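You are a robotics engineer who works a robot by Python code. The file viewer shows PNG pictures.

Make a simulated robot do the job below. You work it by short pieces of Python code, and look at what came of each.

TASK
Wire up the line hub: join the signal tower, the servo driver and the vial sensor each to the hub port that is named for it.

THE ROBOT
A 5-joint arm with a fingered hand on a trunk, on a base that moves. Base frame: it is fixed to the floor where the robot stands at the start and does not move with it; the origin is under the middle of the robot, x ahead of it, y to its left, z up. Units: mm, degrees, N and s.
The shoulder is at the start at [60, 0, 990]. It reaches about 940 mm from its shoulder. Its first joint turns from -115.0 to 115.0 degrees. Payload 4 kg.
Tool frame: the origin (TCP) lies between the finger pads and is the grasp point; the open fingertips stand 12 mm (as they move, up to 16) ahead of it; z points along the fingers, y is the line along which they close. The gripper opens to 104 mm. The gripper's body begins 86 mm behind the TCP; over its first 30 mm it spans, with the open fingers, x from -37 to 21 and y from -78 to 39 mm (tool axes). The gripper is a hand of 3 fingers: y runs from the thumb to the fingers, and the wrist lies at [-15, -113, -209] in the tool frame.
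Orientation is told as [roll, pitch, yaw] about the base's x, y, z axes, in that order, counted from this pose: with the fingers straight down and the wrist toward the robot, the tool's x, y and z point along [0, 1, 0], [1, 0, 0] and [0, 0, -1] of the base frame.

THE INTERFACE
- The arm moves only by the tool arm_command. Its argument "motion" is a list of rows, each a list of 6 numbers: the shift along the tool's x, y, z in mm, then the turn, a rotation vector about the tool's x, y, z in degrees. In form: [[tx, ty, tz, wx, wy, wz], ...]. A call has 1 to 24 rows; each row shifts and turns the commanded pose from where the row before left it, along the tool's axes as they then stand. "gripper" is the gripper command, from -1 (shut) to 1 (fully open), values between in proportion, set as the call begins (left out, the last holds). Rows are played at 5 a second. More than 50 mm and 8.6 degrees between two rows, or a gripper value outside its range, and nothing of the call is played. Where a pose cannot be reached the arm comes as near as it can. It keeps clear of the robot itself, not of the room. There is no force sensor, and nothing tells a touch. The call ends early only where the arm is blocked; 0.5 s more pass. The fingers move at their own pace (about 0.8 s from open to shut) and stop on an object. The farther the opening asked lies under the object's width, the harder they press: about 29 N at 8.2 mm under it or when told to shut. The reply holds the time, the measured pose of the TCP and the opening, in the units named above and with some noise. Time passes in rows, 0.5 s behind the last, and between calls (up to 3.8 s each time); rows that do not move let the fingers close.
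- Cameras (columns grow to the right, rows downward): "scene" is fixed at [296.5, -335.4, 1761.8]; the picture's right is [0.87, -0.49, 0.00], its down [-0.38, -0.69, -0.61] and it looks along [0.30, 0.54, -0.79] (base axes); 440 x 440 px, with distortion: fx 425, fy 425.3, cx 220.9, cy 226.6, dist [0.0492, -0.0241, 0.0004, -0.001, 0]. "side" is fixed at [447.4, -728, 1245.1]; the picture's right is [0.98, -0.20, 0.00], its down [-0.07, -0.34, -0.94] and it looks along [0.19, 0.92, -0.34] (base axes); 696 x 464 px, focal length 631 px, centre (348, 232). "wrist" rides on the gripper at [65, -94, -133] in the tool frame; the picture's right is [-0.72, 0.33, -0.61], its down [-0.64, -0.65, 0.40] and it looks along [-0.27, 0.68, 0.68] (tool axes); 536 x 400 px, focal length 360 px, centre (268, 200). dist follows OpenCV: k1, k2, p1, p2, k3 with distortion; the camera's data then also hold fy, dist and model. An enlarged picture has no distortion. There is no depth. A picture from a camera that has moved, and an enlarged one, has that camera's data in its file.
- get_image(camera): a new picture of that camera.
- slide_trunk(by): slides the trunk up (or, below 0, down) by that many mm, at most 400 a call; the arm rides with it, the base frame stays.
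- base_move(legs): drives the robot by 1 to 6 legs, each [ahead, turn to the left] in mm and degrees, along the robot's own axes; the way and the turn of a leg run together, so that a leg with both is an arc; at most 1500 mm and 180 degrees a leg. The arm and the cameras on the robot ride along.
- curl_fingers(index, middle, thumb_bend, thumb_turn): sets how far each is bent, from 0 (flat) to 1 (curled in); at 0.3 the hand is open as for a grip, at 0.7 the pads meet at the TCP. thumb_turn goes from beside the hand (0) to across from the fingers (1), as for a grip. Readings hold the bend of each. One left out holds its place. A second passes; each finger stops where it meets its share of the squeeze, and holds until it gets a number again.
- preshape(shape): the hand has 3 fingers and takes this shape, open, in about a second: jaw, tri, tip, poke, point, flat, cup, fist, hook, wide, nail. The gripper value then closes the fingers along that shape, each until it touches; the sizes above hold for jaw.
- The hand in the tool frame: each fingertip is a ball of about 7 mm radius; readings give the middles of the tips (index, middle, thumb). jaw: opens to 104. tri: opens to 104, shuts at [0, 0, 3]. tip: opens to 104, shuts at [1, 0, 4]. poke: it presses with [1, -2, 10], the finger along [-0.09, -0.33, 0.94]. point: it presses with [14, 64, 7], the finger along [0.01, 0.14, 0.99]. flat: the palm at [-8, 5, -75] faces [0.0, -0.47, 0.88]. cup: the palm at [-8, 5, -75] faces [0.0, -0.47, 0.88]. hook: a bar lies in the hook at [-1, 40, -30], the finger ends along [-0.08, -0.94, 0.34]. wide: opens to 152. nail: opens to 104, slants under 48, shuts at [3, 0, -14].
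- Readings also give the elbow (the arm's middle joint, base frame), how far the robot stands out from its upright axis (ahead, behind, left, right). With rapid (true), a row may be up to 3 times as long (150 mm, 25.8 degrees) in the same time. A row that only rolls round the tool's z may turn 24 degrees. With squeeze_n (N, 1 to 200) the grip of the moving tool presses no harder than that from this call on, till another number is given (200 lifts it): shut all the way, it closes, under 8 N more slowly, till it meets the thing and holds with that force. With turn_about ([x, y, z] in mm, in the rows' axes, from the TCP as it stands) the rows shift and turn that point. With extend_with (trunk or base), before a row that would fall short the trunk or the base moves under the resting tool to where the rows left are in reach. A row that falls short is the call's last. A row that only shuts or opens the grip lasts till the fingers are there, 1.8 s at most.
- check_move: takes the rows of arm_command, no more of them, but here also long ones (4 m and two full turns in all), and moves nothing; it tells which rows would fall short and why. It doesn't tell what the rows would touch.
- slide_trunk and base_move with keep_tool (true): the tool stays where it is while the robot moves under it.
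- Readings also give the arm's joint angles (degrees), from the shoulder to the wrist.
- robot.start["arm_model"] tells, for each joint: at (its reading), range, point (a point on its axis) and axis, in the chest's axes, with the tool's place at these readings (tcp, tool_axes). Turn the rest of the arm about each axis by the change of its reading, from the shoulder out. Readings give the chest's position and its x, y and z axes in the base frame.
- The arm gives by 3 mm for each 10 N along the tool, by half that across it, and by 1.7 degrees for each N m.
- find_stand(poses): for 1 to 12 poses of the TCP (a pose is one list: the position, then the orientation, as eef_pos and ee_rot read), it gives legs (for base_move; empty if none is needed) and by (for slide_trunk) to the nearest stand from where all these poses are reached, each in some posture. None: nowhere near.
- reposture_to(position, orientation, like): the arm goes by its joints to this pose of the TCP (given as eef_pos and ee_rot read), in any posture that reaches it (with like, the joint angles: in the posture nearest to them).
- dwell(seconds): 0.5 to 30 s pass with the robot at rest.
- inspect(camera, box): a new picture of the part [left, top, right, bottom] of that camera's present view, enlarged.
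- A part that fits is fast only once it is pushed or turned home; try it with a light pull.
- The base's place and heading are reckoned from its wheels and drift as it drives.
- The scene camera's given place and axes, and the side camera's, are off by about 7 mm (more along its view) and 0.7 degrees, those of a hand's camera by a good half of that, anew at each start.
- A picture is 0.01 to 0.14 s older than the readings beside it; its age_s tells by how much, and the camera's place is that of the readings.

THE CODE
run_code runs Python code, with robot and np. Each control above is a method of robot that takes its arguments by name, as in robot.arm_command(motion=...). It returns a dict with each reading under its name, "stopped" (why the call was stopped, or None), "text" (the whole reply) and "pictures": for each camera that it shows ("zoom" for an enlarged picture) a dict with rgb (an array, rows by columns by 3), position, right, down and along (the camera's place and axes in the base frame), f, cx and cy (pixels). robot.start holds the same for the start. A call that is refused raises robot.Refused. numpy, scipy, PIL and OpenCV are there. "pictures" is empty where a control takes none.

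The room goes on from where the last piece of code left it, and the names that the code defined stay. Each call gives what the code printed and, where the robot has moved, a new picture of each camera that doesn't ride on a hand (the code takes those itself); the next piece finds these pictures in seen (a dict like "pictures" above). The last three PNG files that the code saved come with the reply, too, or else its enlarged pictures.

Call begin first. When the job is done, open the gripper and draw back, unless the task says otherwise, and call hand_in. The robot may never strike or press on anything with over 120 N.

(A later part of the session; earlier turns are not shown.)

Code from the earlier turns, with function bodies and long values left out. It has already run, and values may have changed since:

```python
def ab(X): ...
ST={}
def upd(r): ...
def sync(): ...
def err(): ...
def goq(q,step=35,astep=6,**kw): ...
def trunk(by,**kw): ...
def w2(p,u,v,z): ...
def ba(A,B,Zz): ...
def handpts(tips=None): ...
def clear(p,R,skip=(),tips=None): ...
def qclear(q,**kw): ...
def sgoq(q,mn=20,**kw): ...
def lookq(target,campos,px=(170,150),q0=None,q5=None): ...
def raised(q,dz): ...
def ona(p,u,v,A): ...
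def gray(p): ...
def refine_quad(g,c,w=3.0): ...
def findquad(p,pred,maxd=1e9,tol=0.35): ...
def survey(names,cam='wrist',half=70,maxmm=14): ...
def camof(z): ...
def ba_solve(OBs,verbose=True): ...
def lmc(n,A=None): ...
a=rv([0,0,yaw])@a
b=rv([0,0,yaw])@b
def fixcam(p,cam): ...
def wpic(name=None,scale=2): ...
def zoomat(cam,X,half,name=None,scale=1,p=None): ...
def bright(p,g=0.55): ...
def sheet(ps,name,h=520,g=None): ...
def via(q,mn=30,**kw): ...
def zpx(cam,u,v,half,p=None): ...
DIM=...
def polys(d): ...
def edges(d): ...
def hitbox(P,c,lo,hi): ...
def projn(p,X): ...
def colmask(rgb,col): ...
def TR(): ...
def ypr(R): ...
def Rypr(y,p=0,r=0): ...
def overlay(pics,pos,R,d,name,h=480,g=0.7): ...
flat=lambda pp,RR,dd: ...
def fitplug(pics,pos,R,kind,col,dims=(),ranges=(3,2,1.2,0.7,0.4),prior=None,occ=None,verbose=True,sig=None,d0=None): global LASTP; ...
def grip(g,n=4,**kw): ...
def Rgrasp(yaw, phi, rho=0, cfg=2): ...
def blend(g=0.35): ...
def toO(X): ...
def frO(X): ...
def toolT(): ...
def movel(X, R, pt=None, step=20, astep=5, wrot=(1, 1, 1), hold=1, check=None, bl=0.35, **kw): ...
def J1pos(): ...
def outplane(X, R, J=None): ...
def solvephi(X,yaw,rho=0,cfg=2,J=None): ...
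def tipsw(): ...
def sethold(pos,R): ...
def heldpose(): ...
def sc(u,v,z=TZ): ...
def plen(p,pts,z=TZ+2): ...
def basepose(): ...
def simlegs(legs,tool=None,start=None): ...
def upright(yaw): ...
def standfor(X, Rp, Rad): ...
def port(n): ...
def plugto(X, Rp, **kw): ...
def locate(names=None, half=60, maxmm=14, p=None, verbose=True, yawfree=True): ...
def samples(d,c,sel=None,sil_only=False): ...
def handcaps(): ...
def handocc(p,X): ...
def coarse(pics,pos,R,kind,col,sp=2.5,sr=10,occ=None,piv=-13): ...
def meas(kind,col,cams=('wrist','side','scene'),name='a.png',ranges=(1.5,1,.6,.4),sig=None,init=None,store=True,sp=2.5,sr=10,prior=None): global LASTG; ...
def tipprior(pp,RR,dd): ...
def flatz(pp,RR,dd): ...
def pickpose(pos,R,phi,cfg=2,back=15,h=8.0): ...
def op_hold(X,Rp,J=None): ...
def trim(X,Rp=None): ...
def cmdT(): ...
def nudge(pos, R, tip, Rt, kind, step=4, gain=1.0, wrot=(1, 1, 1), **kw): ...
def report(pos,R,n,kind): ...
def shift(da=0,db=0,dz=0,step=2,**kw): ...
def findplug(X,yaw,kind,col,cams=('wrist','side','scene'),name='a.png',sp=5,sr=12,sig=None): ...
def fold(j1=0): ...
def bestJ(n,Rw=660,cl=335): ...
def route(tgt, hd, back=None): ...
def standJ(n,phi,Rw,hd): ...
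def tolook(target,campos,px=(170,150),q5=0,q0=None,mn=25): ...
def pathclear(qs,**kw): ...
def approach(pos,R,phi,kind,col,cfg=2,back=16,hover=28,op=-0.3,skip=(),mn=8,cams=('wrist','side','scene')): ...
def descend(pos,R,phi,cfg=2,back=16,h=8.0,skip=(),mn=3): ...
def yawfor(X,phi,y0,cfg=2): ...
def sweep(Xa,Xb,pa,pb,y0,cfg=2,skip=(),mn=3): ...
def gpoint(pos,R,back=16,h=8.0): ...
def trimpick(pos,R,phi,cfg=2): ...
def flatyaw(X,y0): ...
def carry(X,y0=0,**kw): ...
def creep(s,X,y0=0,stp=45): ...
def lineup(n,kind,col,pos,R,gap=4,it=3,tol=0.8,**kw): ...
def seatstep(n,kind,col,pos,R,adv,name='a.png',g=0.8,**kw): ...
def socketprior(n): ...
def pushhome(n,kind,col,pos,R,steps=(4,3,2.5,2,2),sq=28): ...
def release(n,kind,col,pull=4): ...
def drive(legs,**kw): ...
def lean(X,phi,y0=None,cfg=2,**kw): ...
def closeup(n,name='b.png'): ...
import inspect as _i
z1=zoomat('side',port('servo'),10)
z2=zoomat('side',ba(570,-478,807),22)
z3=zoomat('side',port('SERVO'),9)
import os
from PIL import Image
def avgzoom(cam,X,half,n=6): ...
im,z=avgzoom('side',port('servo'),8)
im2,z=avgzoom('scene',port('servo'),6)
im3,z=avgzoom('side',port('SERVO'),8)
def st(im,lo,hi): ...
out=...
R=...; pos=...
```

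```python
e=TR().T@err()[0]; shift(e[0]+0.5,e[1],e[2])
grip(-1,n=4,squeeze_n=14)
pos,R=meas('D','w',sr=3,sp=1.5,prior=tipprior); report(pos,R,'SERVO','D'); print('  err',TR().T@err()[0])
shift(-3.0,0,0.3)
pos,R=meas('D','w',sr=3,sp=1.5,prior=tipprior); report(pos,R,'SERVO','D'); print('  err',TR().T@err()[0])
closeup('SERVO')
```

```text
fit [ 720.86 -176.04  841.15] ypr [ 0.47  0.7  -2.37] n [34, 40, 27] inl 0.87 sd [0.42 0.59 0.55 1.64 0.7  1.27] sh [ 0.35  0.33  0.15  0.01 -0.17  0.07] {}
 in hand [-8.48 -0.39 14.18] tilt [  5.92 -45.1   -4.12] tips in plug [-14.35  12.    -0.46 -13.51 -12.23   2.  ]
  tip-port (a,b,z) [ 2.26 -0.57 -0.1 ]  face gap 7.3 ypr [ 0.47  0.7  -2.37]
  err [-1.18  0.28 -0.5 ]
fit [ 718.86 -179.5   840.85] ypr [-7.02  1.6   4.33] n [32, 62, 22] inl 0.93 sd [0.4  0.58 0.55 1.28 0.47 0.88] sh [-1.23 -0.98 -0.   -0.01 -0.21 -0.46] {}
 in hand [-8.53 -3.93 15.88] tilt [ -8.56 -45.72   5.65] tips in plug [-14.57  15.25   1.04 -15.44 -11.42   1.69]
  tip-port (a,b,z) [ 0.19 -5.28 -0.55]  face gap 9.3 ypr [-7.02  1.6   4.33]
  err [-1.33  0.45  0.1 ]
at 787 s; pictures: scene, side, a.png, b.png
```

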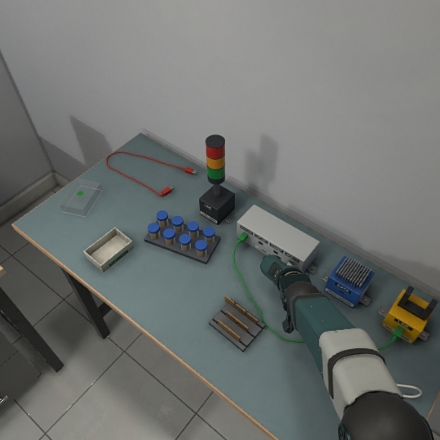

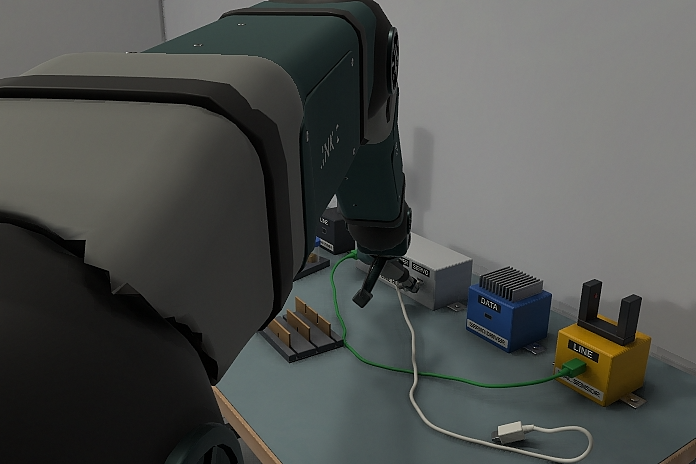

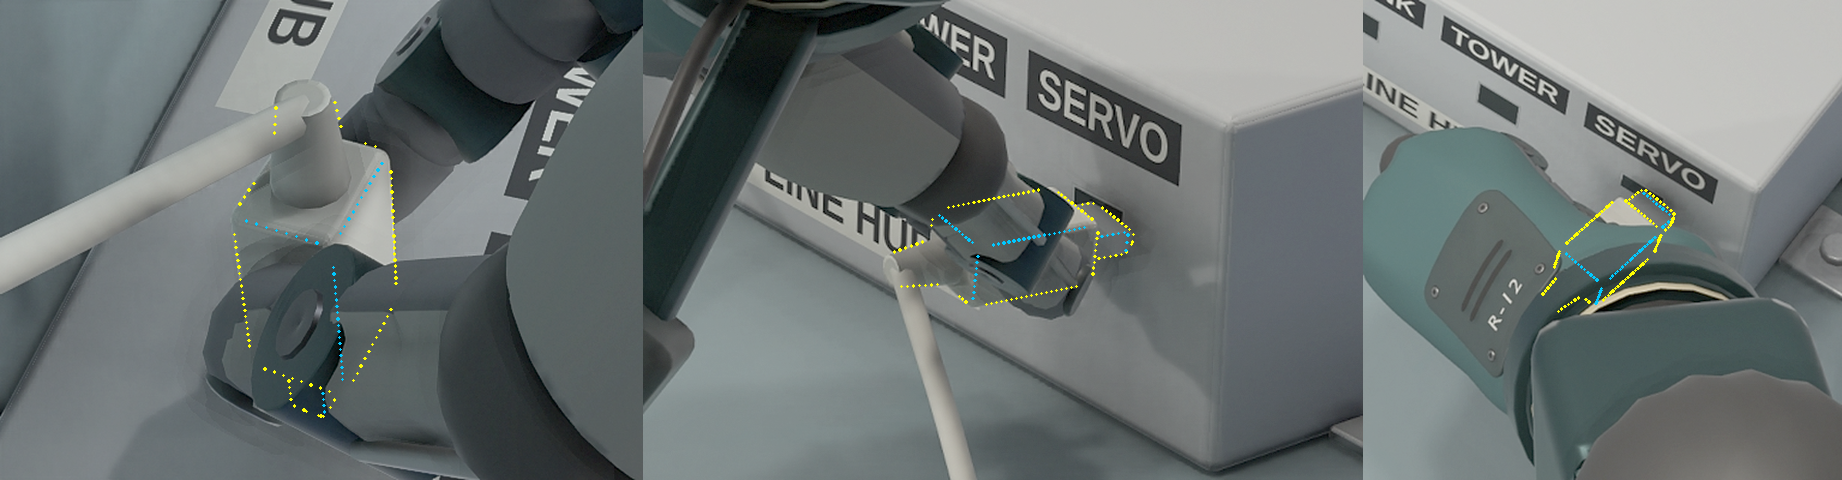

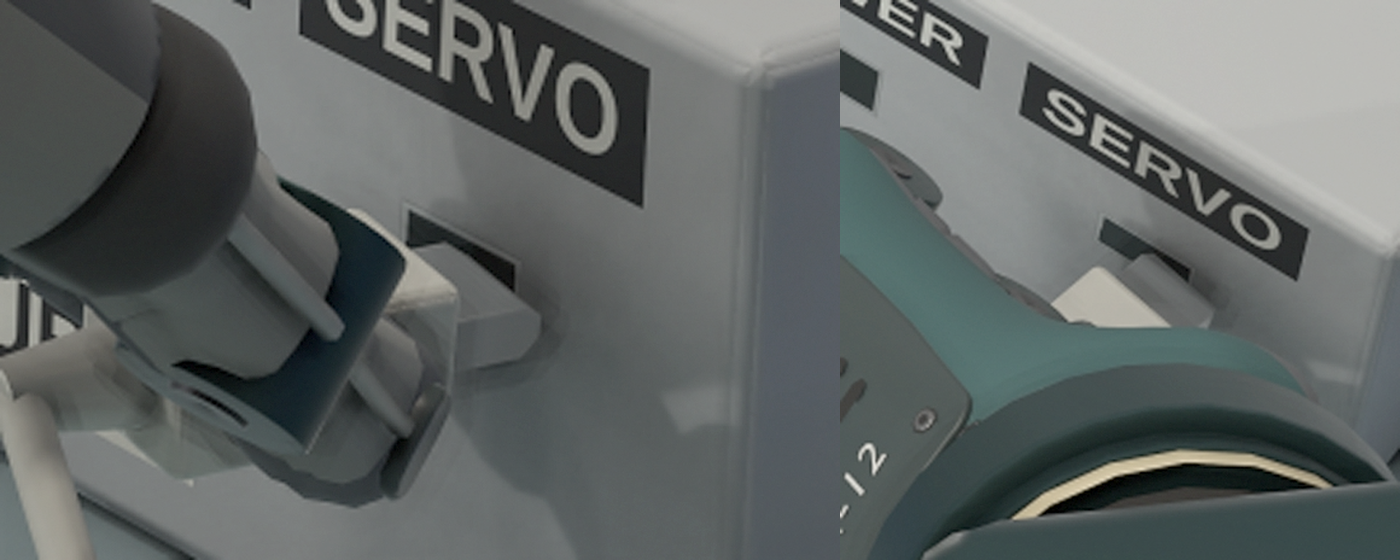

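```python
shift(-4,1,0)
grip(-1,n=4,squeeze_n=12)
pos,R=meas('D','w',sr=4,sp=1.5,prior=tipprior); report(pos,R,'SERVO','D'); print('  err',TR().T@err()[0], ST['tips'])
pos,R=meas('D','w',sr=0,sp=1.5); report(pos,R,'SERVO','D')
print(basepose(), ST.keys())
```

```text
fit [ 715.88 -176.39  841.48] ypr [-3.45  0.39  0.25] n [35, 57, 33] inl 0.94 sd [0.4  0.57 0.54 1.15 0.42 0.8 ] sh [-1.01 -0.74  0.14 -0.06 -0.39 -0.3 ] {}
 in hand [-10.7   -2.89  14.94] tilt [ -0.67 -44.78  -0.63] tips in plug [-14.46  14.91   0.34 -15.58 -11.22   1.2 ]
  tip-port (a,b,z) [-2.74 -1.57  0.29]  face gap 12.3 ypr [-3.45  0.39  0.25]
  err [-1.18  1.58 -1.5 ] [[ -0.8  12.3   4.8]
 [ -9.4  -2.7 -58.9]
 [ -0.4 -13.8   2.9]]
fit [ 715.29 -177.11  842.07] ypr [-3.17  0.46 -0.09] n [32, 59, 30] inl 0.90 sd [0.42 0.65 0.58 1.18 0.44 0.85] sh [-0.76 -0.37  0.17 -0.22 -0.1   0.12] {}
 in hand [-10.73  -3.63  14.12] tilt [ -0.05 -44.85  -1.1 ] tips in plug [-13.84  15.74  -0.18 -15.08 -10.39   0.53]
  tip-port (a,b,z) [-3.33 -2.24  0.87]  face gap 12.9 ypr [-3.17  0.46 -0.09]
[  54.95 -728.07    1.16] dict_keys(['p', 'R', 'q', 'cp', 'cR', 'base', 'r', 'tips'])
at 789 s; pictures: scene, side, a.png
```

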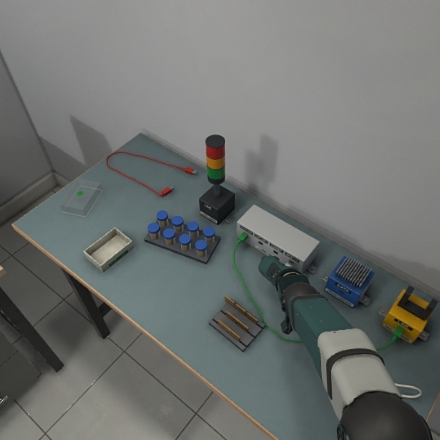

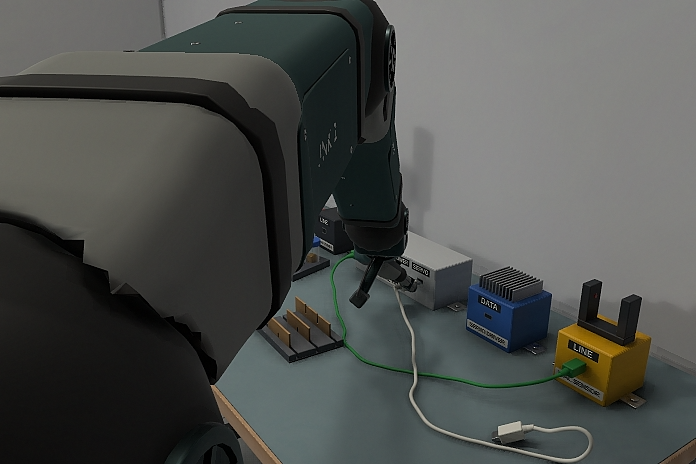

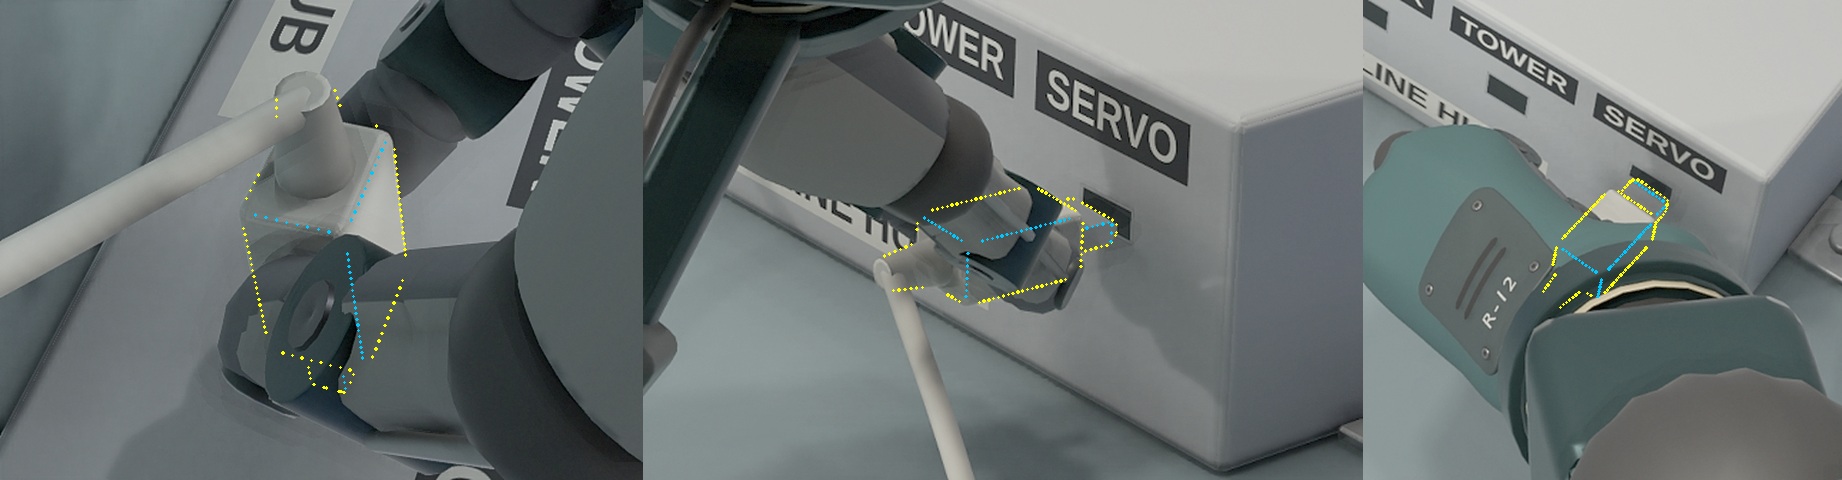

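```python
pos,R=meas('D','w',sr=0,sp=1.5,prior=tipprior,name=None)
Xin=port('SERVO')-a*8
s=trim(Xin)
simlegs([(s,0)])
Xw=port('SERVO')-a*55+[0,0,8]
y=carry(Xw,0,step=10); print('yaw',y)
```

```text
fit [ 715.92 -176.41  841.47] ypr [-3.61  0.31  0.19] n [33, 57, 35] inl 0.90 sd [0.4  0.56 0.54 1.16 0.45 0.81] sh [-1.03 -0.78  0.14 -0.07 -0.38 -0.29] {}
 in hand [-10.73  -2.91  14.98] tilt [ -0.77 -44.7   -0.7 ] tips in plug [-14.55  14.89   0.38 -15.59 -11.25   1.22]
out of plane now 3.8, ahead by 68
end [ 122.58 -726.71    1.16] min dist {'tabletop': 277, 'legR': 333} 
yaw -1.0644996804978117
at 790 s; pictures: scene, side, 1038_zoom.png, 1039_zoom.png, 1040_zoom.png
```

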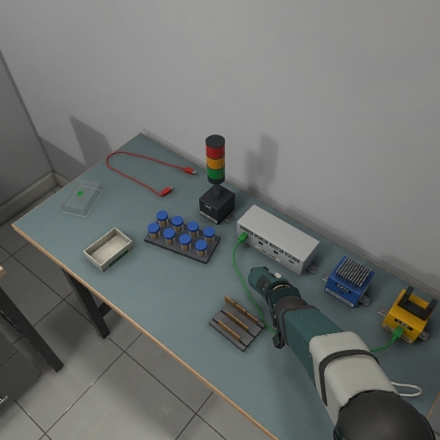

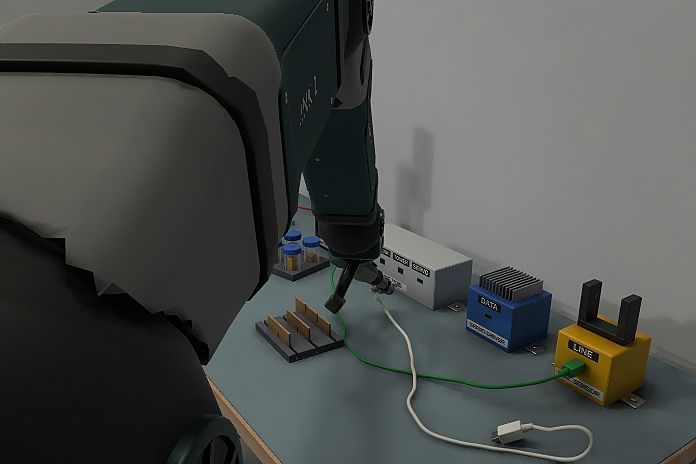

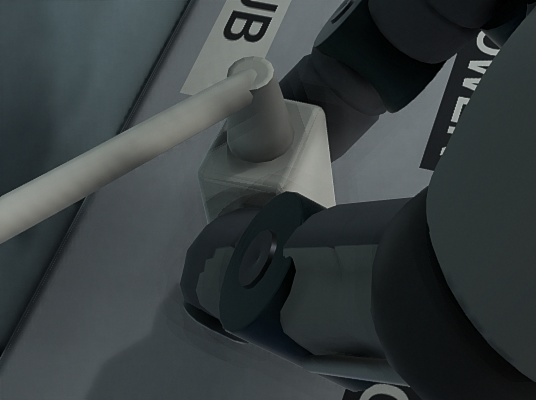

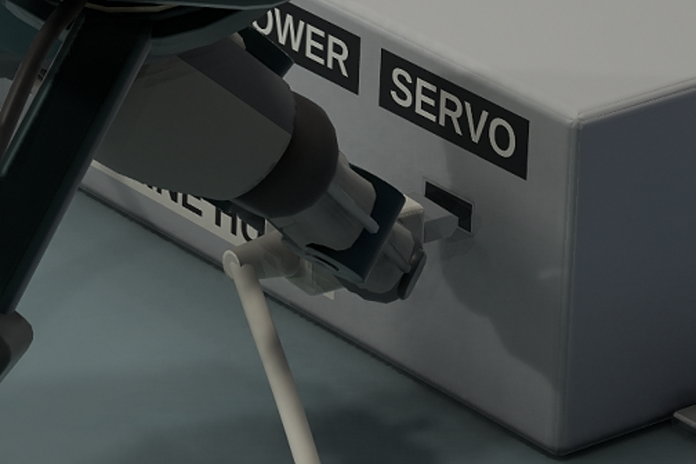

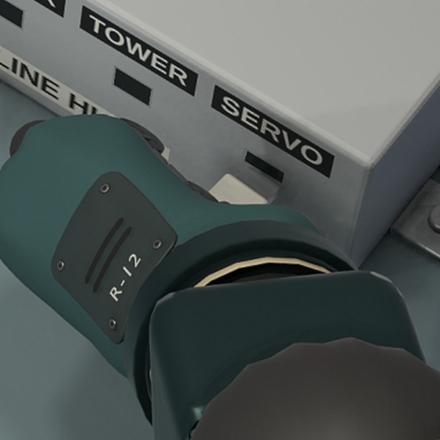

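```python
creep(55,port('SERVO')-a*62+[0,0,8],y,stp=30)
y=carry(port('SERVO')-a*35+[0,0,2],0,step=10); print('yaw',y)
pos,R=meas('D','w',sr=5,sp=2.5,prior=tipprior); report(pos,R,'SERVO','D')
print(trim(Xin))
```

```text
base [ 108.23 -730.12    0.96]
yaw 0.9314051080445124
fit [ 690.96 -174.51  842.51] ypr [1.58 0.42 2.3 ] n [46, 20, 49] inl 0.93 sd [0.42 0.6  0.59 1.25 0.95 1.04] sh [ 0.17 -0.6  -0.    0.09 -0.19 -0.23] {}
 in hand [-8.87 -2.29 15.76] tilt [ -2.4  -45.07   2.42] tips in plug [-13.64  14.48   1.59 -14.95 -11.59   3.42]
  tip-port (a,b,z) [-27.65   1.15   1.31]  face gap 37.2 ypr [1.58 0.42 2.3 ]
out of plane now -1.3, ahead by -23
-23.404487033792684
at 795 s; pictures: scene, side, a.png
```

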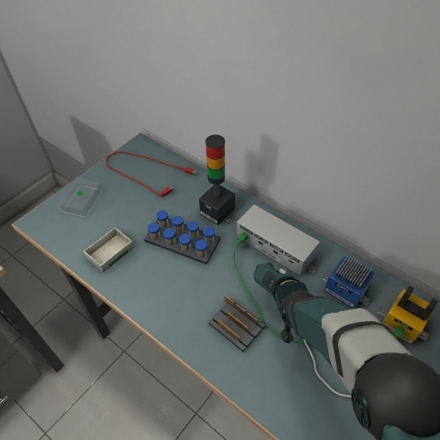

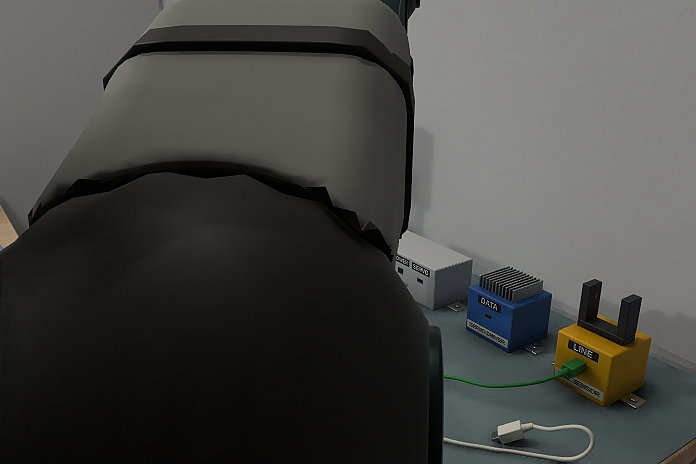

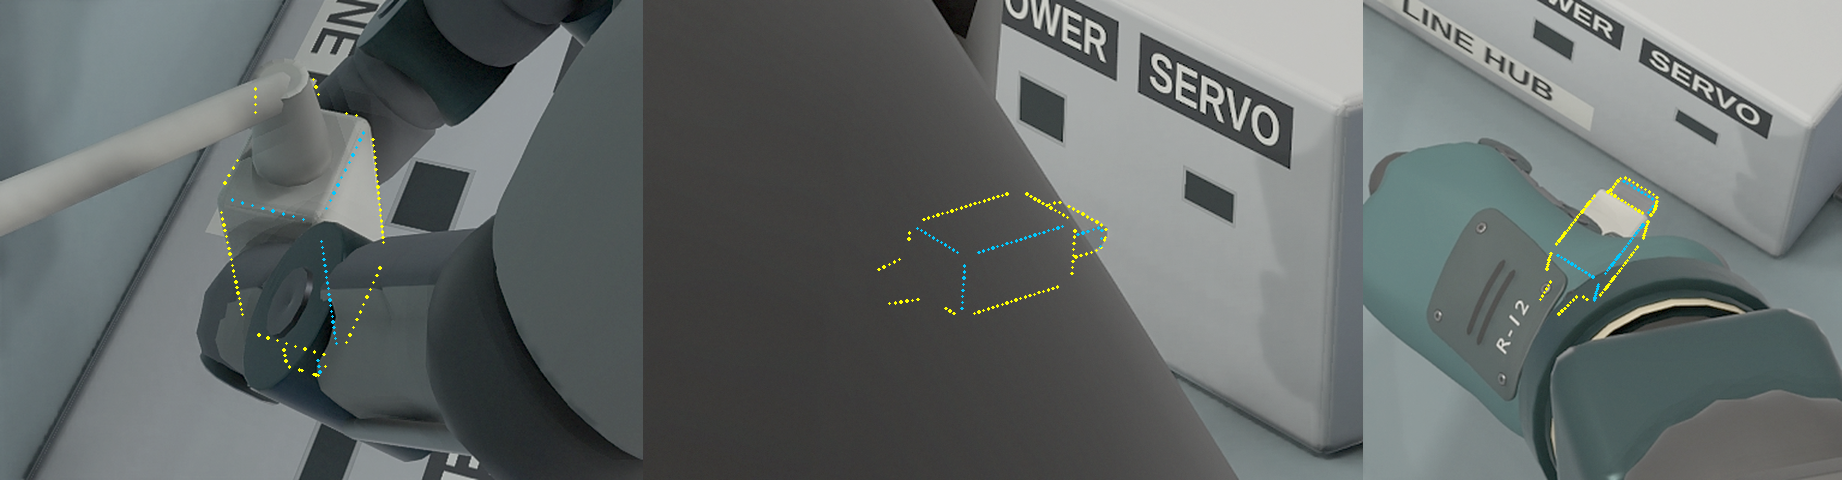

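```python
r=upd(robot.base_move(legs=[[-17.,0.]])); sync(); print(basepose())
y=carry(port('SERVO')-a*17+[0,0,1],0,step=10); print('yaw',y)
pos,R=meas('D','w',sr=5,sp=2.5,prior=tipprior); report(pos,R,'SERVO','D')
print(trim(Xin))
```

```text
[  97.18 -730.11    1.26]
yaw 0.8018269269007328
fit [ 710.81 -175.7   842.23] ypr [ 0.11 -2.32 -1.2 ] n [43, 49, 28] inl 0.93 sd [0.41 0.56 0.54 1.23 0.51 0.78] sh [-0.83 -1.02  0.01  0.04 -0.3  -0.41] {}
 in hand [-10.1   -3.09  14.95] tilt [ -1.64 -42.6    0.48] tips in plug [-14.07  15.07   1.08 -14.56 -10.84   2.42]
  tip-port (a,b,z) [-7.8  -0.28  1.48]  face gap 17.4 ypr [ 0.11 -2.32 -1.2 ]
out of plane now 2.4, ahead by 43
42.825402599227395
at 798 s; pictures: scene, side, a.png
```

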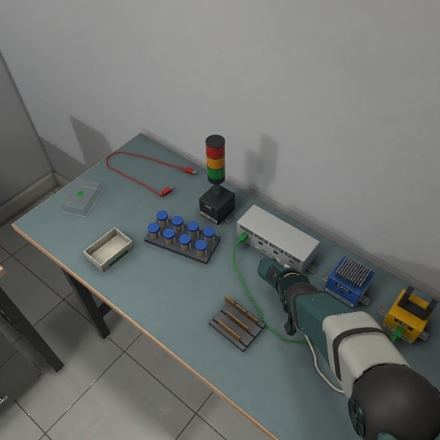

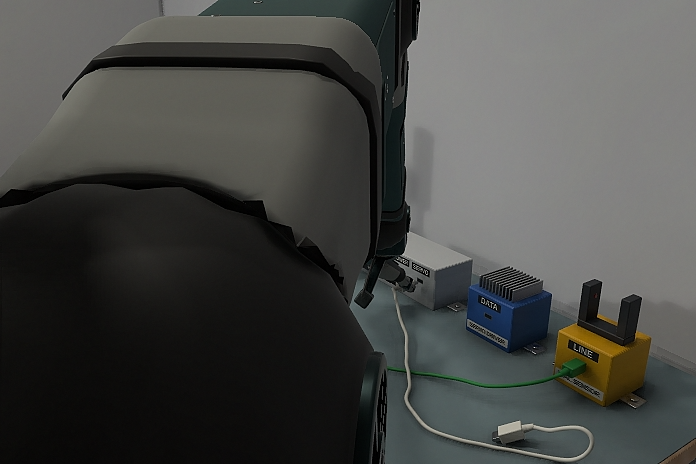

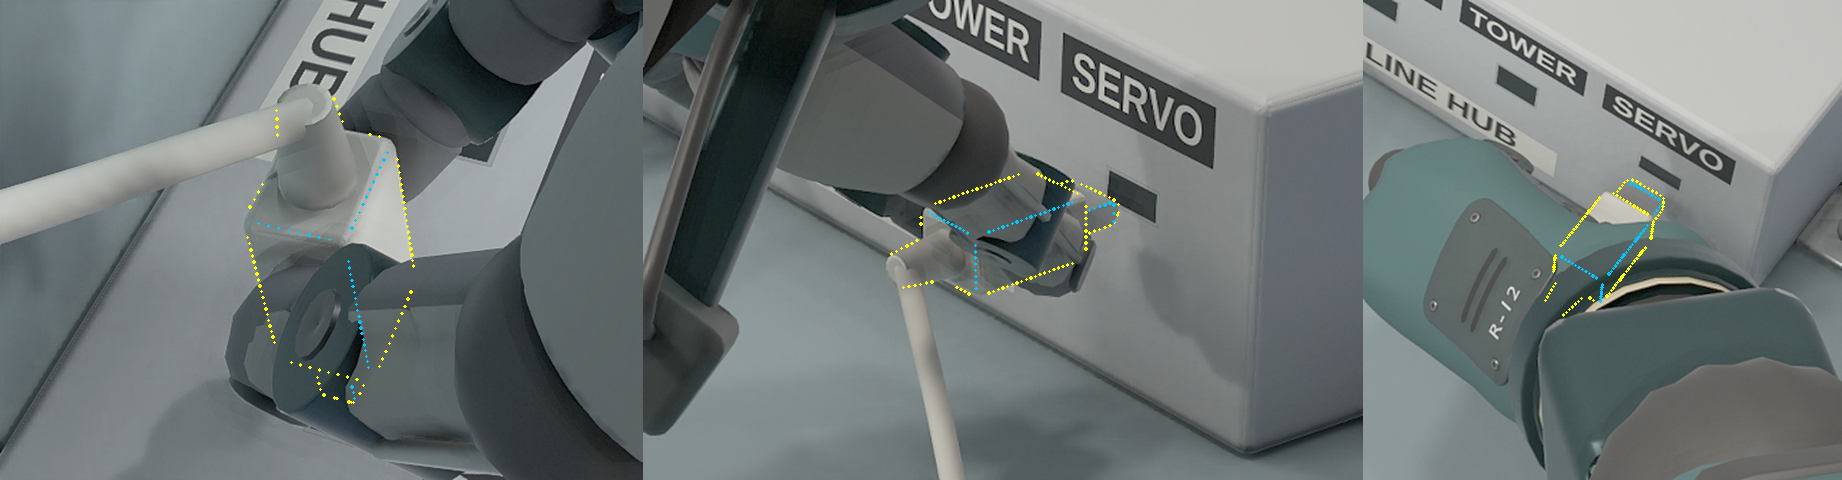

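```python
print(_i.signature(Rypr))
e=nudge(pos,R,port('SERVO')-a*2.5+[0,0,0.2],Rypr(0,-1.5,0),'D',step=3,wrot=(1,1,1)); print('resid',TR().T@e)
pos,R=meas('D','w',sr=3,sp=1.5,prior=tipprior); report(pos,R,'SERVO','D'); print('  err',TR().T@err()[0])
closeup('SERVO')
```

```text
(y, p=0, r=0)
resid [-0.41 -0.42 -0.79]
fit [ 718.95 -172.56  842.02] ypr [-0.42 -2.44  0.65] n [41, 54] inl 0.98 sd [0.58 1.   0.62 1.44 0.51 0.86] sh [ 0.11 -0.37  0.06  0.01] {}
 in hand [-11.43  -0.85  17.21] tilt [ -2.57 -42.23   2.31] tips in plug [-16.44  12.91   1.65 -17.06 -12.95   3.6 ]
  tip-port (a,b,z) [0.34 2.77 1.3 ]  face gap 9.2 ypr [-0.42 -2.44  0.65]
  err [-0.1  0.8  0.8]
at 798 s; pictures: scene, side, a.png, b.png
```

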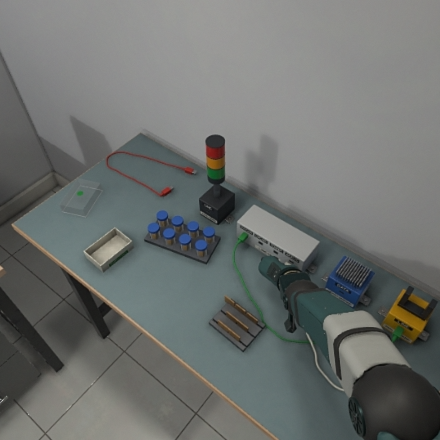

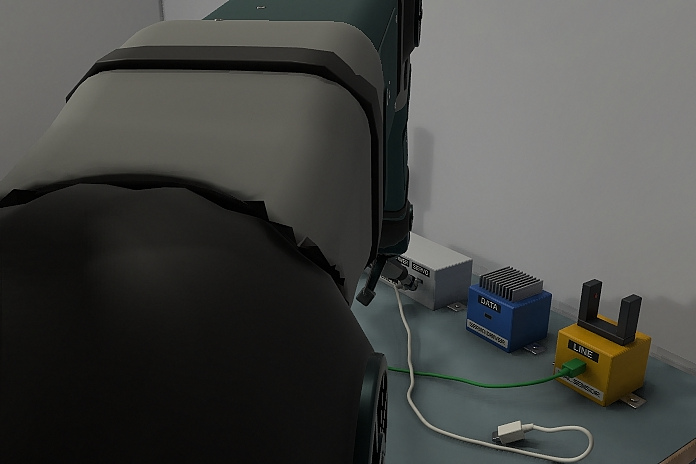

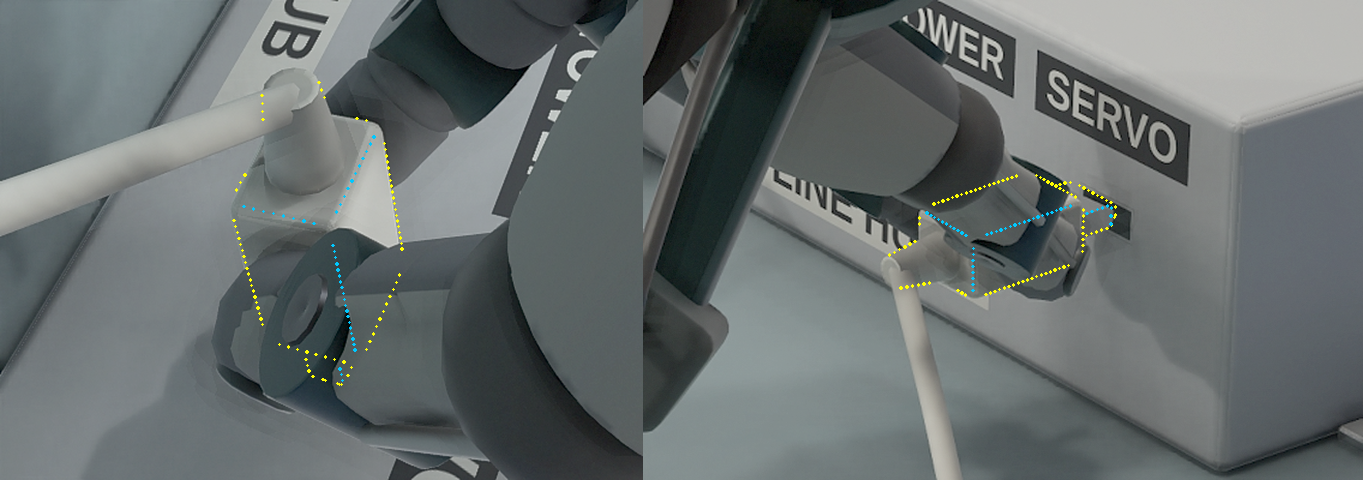

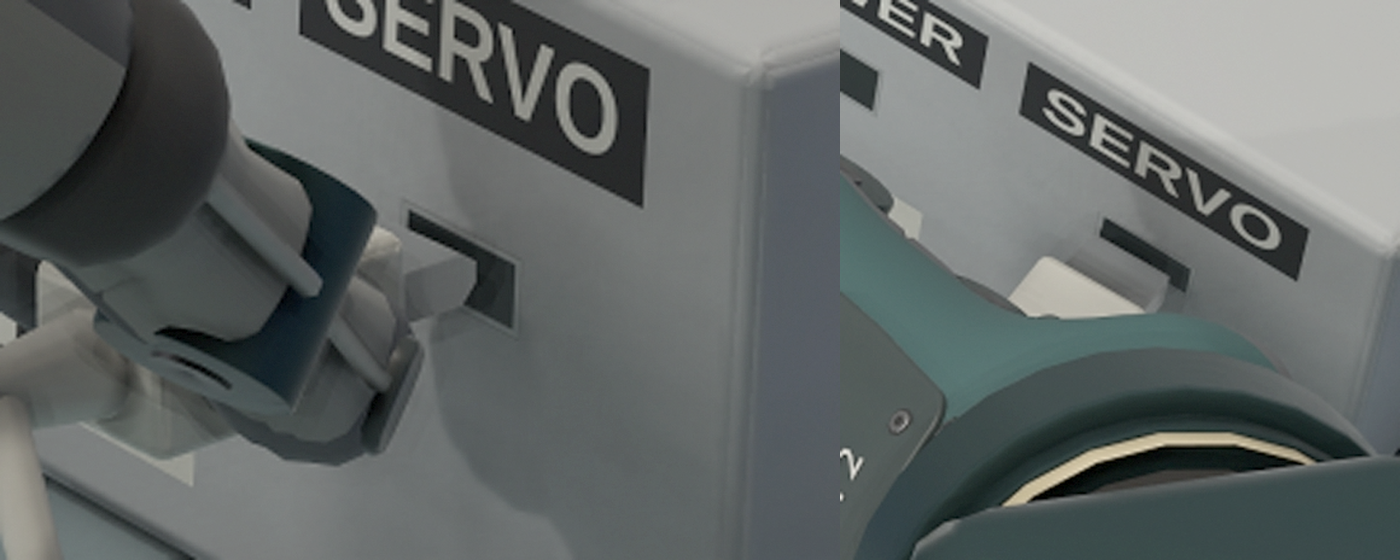

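```python
src=_i.getsource(meas).replace('.mean()>0.8','.mean()>OCCMAX')
OCCMAX=0.93
exec(src)
MEAS_SRC=src
pos,R=meas('D','w',sr=3,sp=2.0,prior=tipprior,init=(pos-a*2-b*1.5-[0,0,0.5],R)); report(pos,R,'SERVO','D'); print('  err',TR().T@err()[0])
```

```text
fit [ 716.89 -174.18  842.17] ypr [ 0.94 -0.48 -2.85] n [44, 56, 29] inl 0.94 sd [0.4  0.58 0.54 1.21 0.42 0.77] sh [-0.26 -0.1  -0.06  0.19 -0.33 -0.42] {}
 in hand [-10.03  -2.46  15.67] tilt [  2.08 -44.18  -2.44] tips in plug [-14.1   14.8    1.81 -15.39 -11.11   2.16]
  tip-port (a,b,z) [-1.71  1.37  1.12]  face gap 11.3 ypr [ 0.94 -0.48 -2.85]
  err [-0.1  0.8  0.8]
at 798 s; pictures: a.png
```

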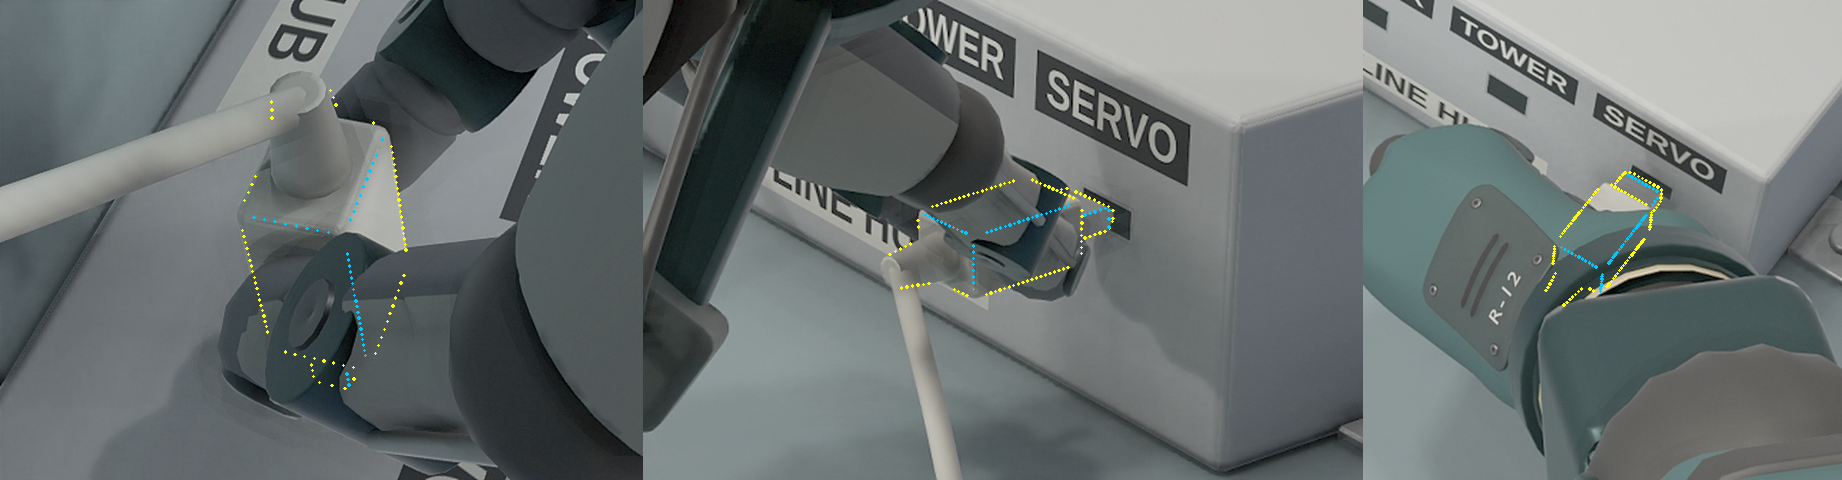

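```python
Rm=Rypr(0.5,-1.2,-1.8)
e=nudge(pos,Rm,port('SERVO')-a*1.2+[0,0,0.2],Rypr(0,-1.5,0),'D',step=2); print('resid',TR().T@e)
pos,R=meas('D','w',sr=3,sp=1.5,prior=tipprior); report(pos,R,'SERVO','D'); print('  err',TR().T@err()[0])
closeup('SERVO')
```

```text
resid [-0.12 -0.12 -0.24]
fit [ 716.97 -176.52  840.3 ] ypr [ 0.44 -0.58 -1.23] n [38, 48, 42] inl 0.95 sd [0.4  0.55 0.54 1.18 0.4  0.7 ] sh [-0.47 -0.56 -0.02  0.05 -0.16 -0.27] {}
 in hand [-11.03  -1.81  15.77] tilt [  2.19 -44.58  -2.56] tips in plug [-14.89  14.19   1.07 -16.19 -11.73   1.39]
  tip-port (a,b,z) [-1.63 -1.05 -0.74]  face gap 11.2 ypr [ 0.44 -0.58 -1.23]
  err [-1.41 -1.04 -0.6 ]
at 799 s; pictures: scene, side, a.png, b.png
```

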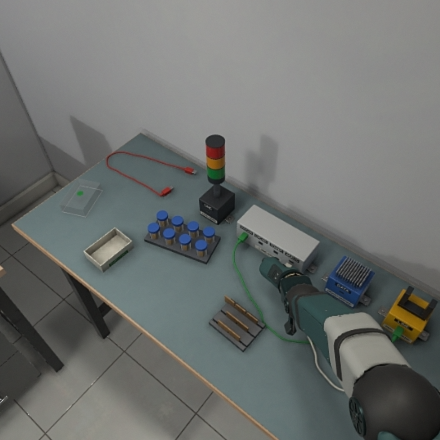

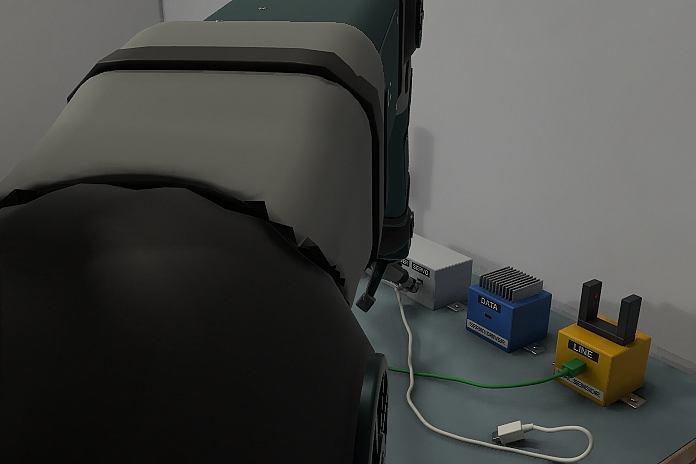

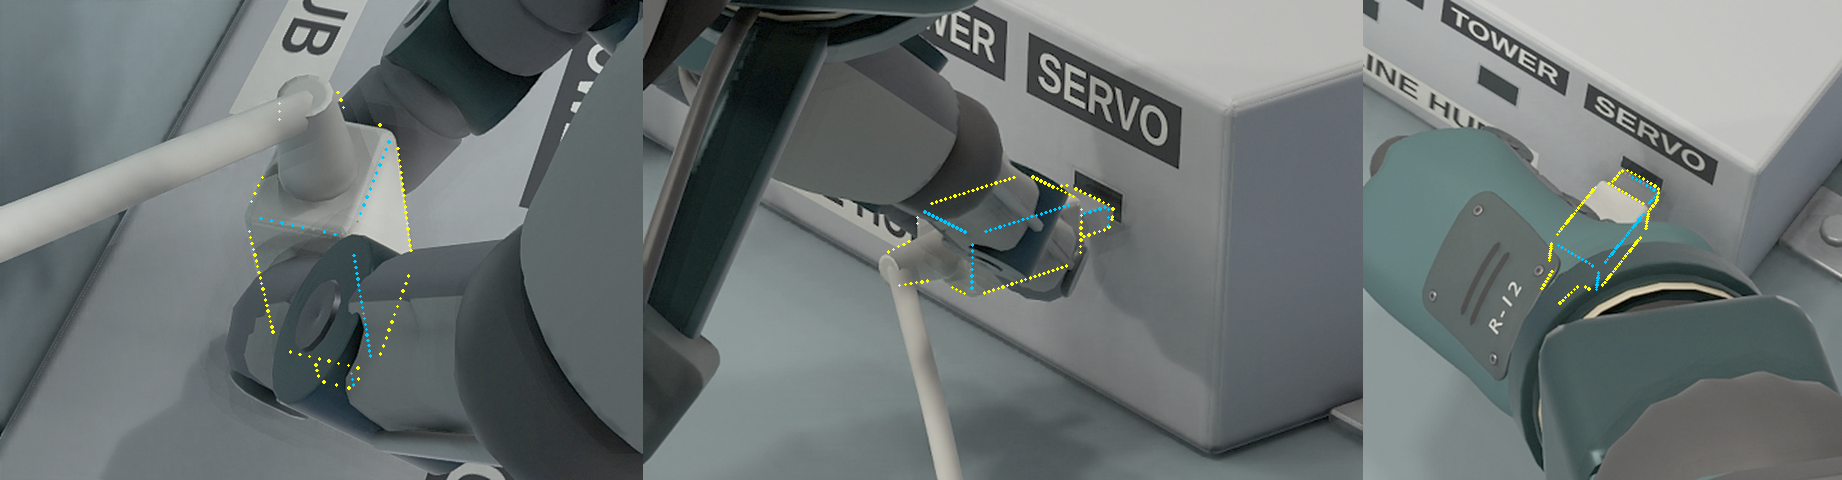

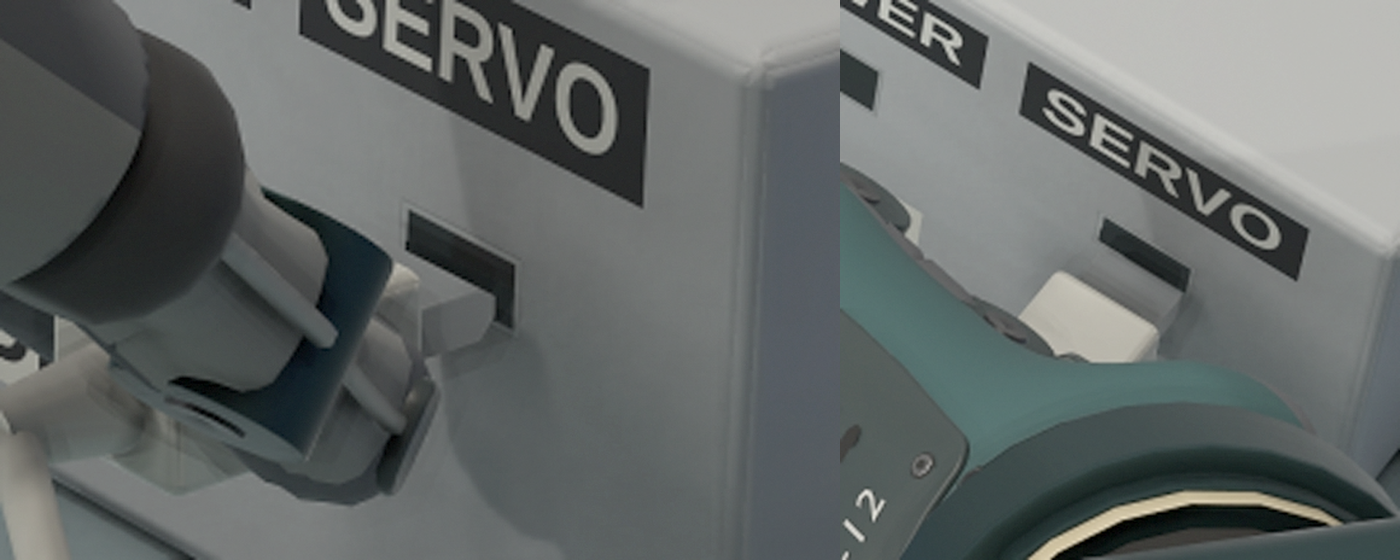

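```python
def tipoff(pos,R,n,kind): return ab(pos+R[:,0]*DIM[kind]['Ln'])-ab(port(n))
def enter(n,kind,col,pos,R,it=5,zb=0.15,tol=0.45,stop=2.0):
    for i in range(it):
        e=tipoff(pos,R,n,kind); e[2]-=zb
        ok=np.abs(e[1:]).max()<tol
        if e[0]>stop: break
        adv=1.5 if (ok or e[0]>0.6) else max(0,min(1.5,-0.6-e[0]))
        shift(adv,-0.8*e[1],-0.8*e[2])
        pos,R=meas(kind,col,sr=2,sp=1.5,prior=tipprior); report(pos,R,n,kind); print('  err',TR().T@err()[0])
    return pos,R
pos,R=enter('SERVO','D','w',pos,R,it=4)
closeup('SERVO')
```

```text
fit [ 717.99 -175.39  840.64] ypr [ 0.66 -0.7  -1.12] n [46, 59, 39] inl 0.92 sd [0.4  0.56 0.54 1.12 0.37 0.67] sh [ 0.02 -0.46 -0.03  0.16 -0.25 -0.34] {}
 in hand [-8.66 -2.27 16.73] tilt [  2.2  -44.47  -2.26] tips in plug [-13.81  14.63   3.41 -15.21 -11.28   3.82]
  tip-port (a,b,z) [-0.62  0.12 -0.37]  face gap 10.2 ypr [ 0.66 -0.7  -1.12]
  err [-0.38 -0.38  1.4 ]
fit [ 717.99 -175.33  840.84] ypr [ 0.73 -0.7  -1.  ] n [45, 62, 46] inl 0.92 sd [0.4  0.56 0.54 1.12 0.39 0.7 ] sh [ 0.06 -0.48 -0.03  0.16 -0.24 -0.33] {}
 in hand [-8.67 -2.22 16.73] tilt [  2.24 -44.46  -2.23] tips in plug [-13.8   14.6    3.4  -15.23 -11.31   3.82]
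  tip-port (a,b,z) [-0.61  0.19 -0.17]  face gap 10.2 ypr [ 0.73 -0.7  -1.  ]
  err [-0.43 -0.25  1.2 ]
fit [ 719.18 -175.67  842.18] ypr [-0.3  -1.52 -0.81] n [43, 54, 50] inl 0.97 sd [0.4  0.54 0.53 1.06 0.34 0.59] sh [-0.84 -0.54 -0.04 -0.03 -0.09 -0.23] {}
 in hand [-10.38  -1.73  15.32] tilt [  1.02 -43.77  -1.97] tips in plug [-14.28  13.92   1.32 -15.23 -12.     1.83]
  tip-port (a,b,z) [ 0.57 -0.32  1.31]  face gap 9.0 ypr [-0.3  -1.52 -0.81]
  err [-0.92 -0.91  0.  ]
fit [ 720.08 -175.71  839.89] ypr [-0.73 -2.39  0.01] n [41, 64, 44] inl 0.90 sd [0.4  0.56 0.54 1.16 0.48 0.71] sh [-0.44 -0.07  0.06  0.05 -0.39 -0.29] {}
 in hand [-9.44 -2.96 15.35] tilt [ -0.19 -42.91  -0.71] tips in plug [-13.69  15.09   1.98 -15.26 -11.84   2.44]
  tip-port (a,b,z) [ 1.47 -0.44 -0.84]  face gap 8.1 ypr [-0.73 -2.39  0.01]
  err [ 0.67  0.05 -0.6 ]
at 801 s; pictures: scene, side, a.png, b.png
```

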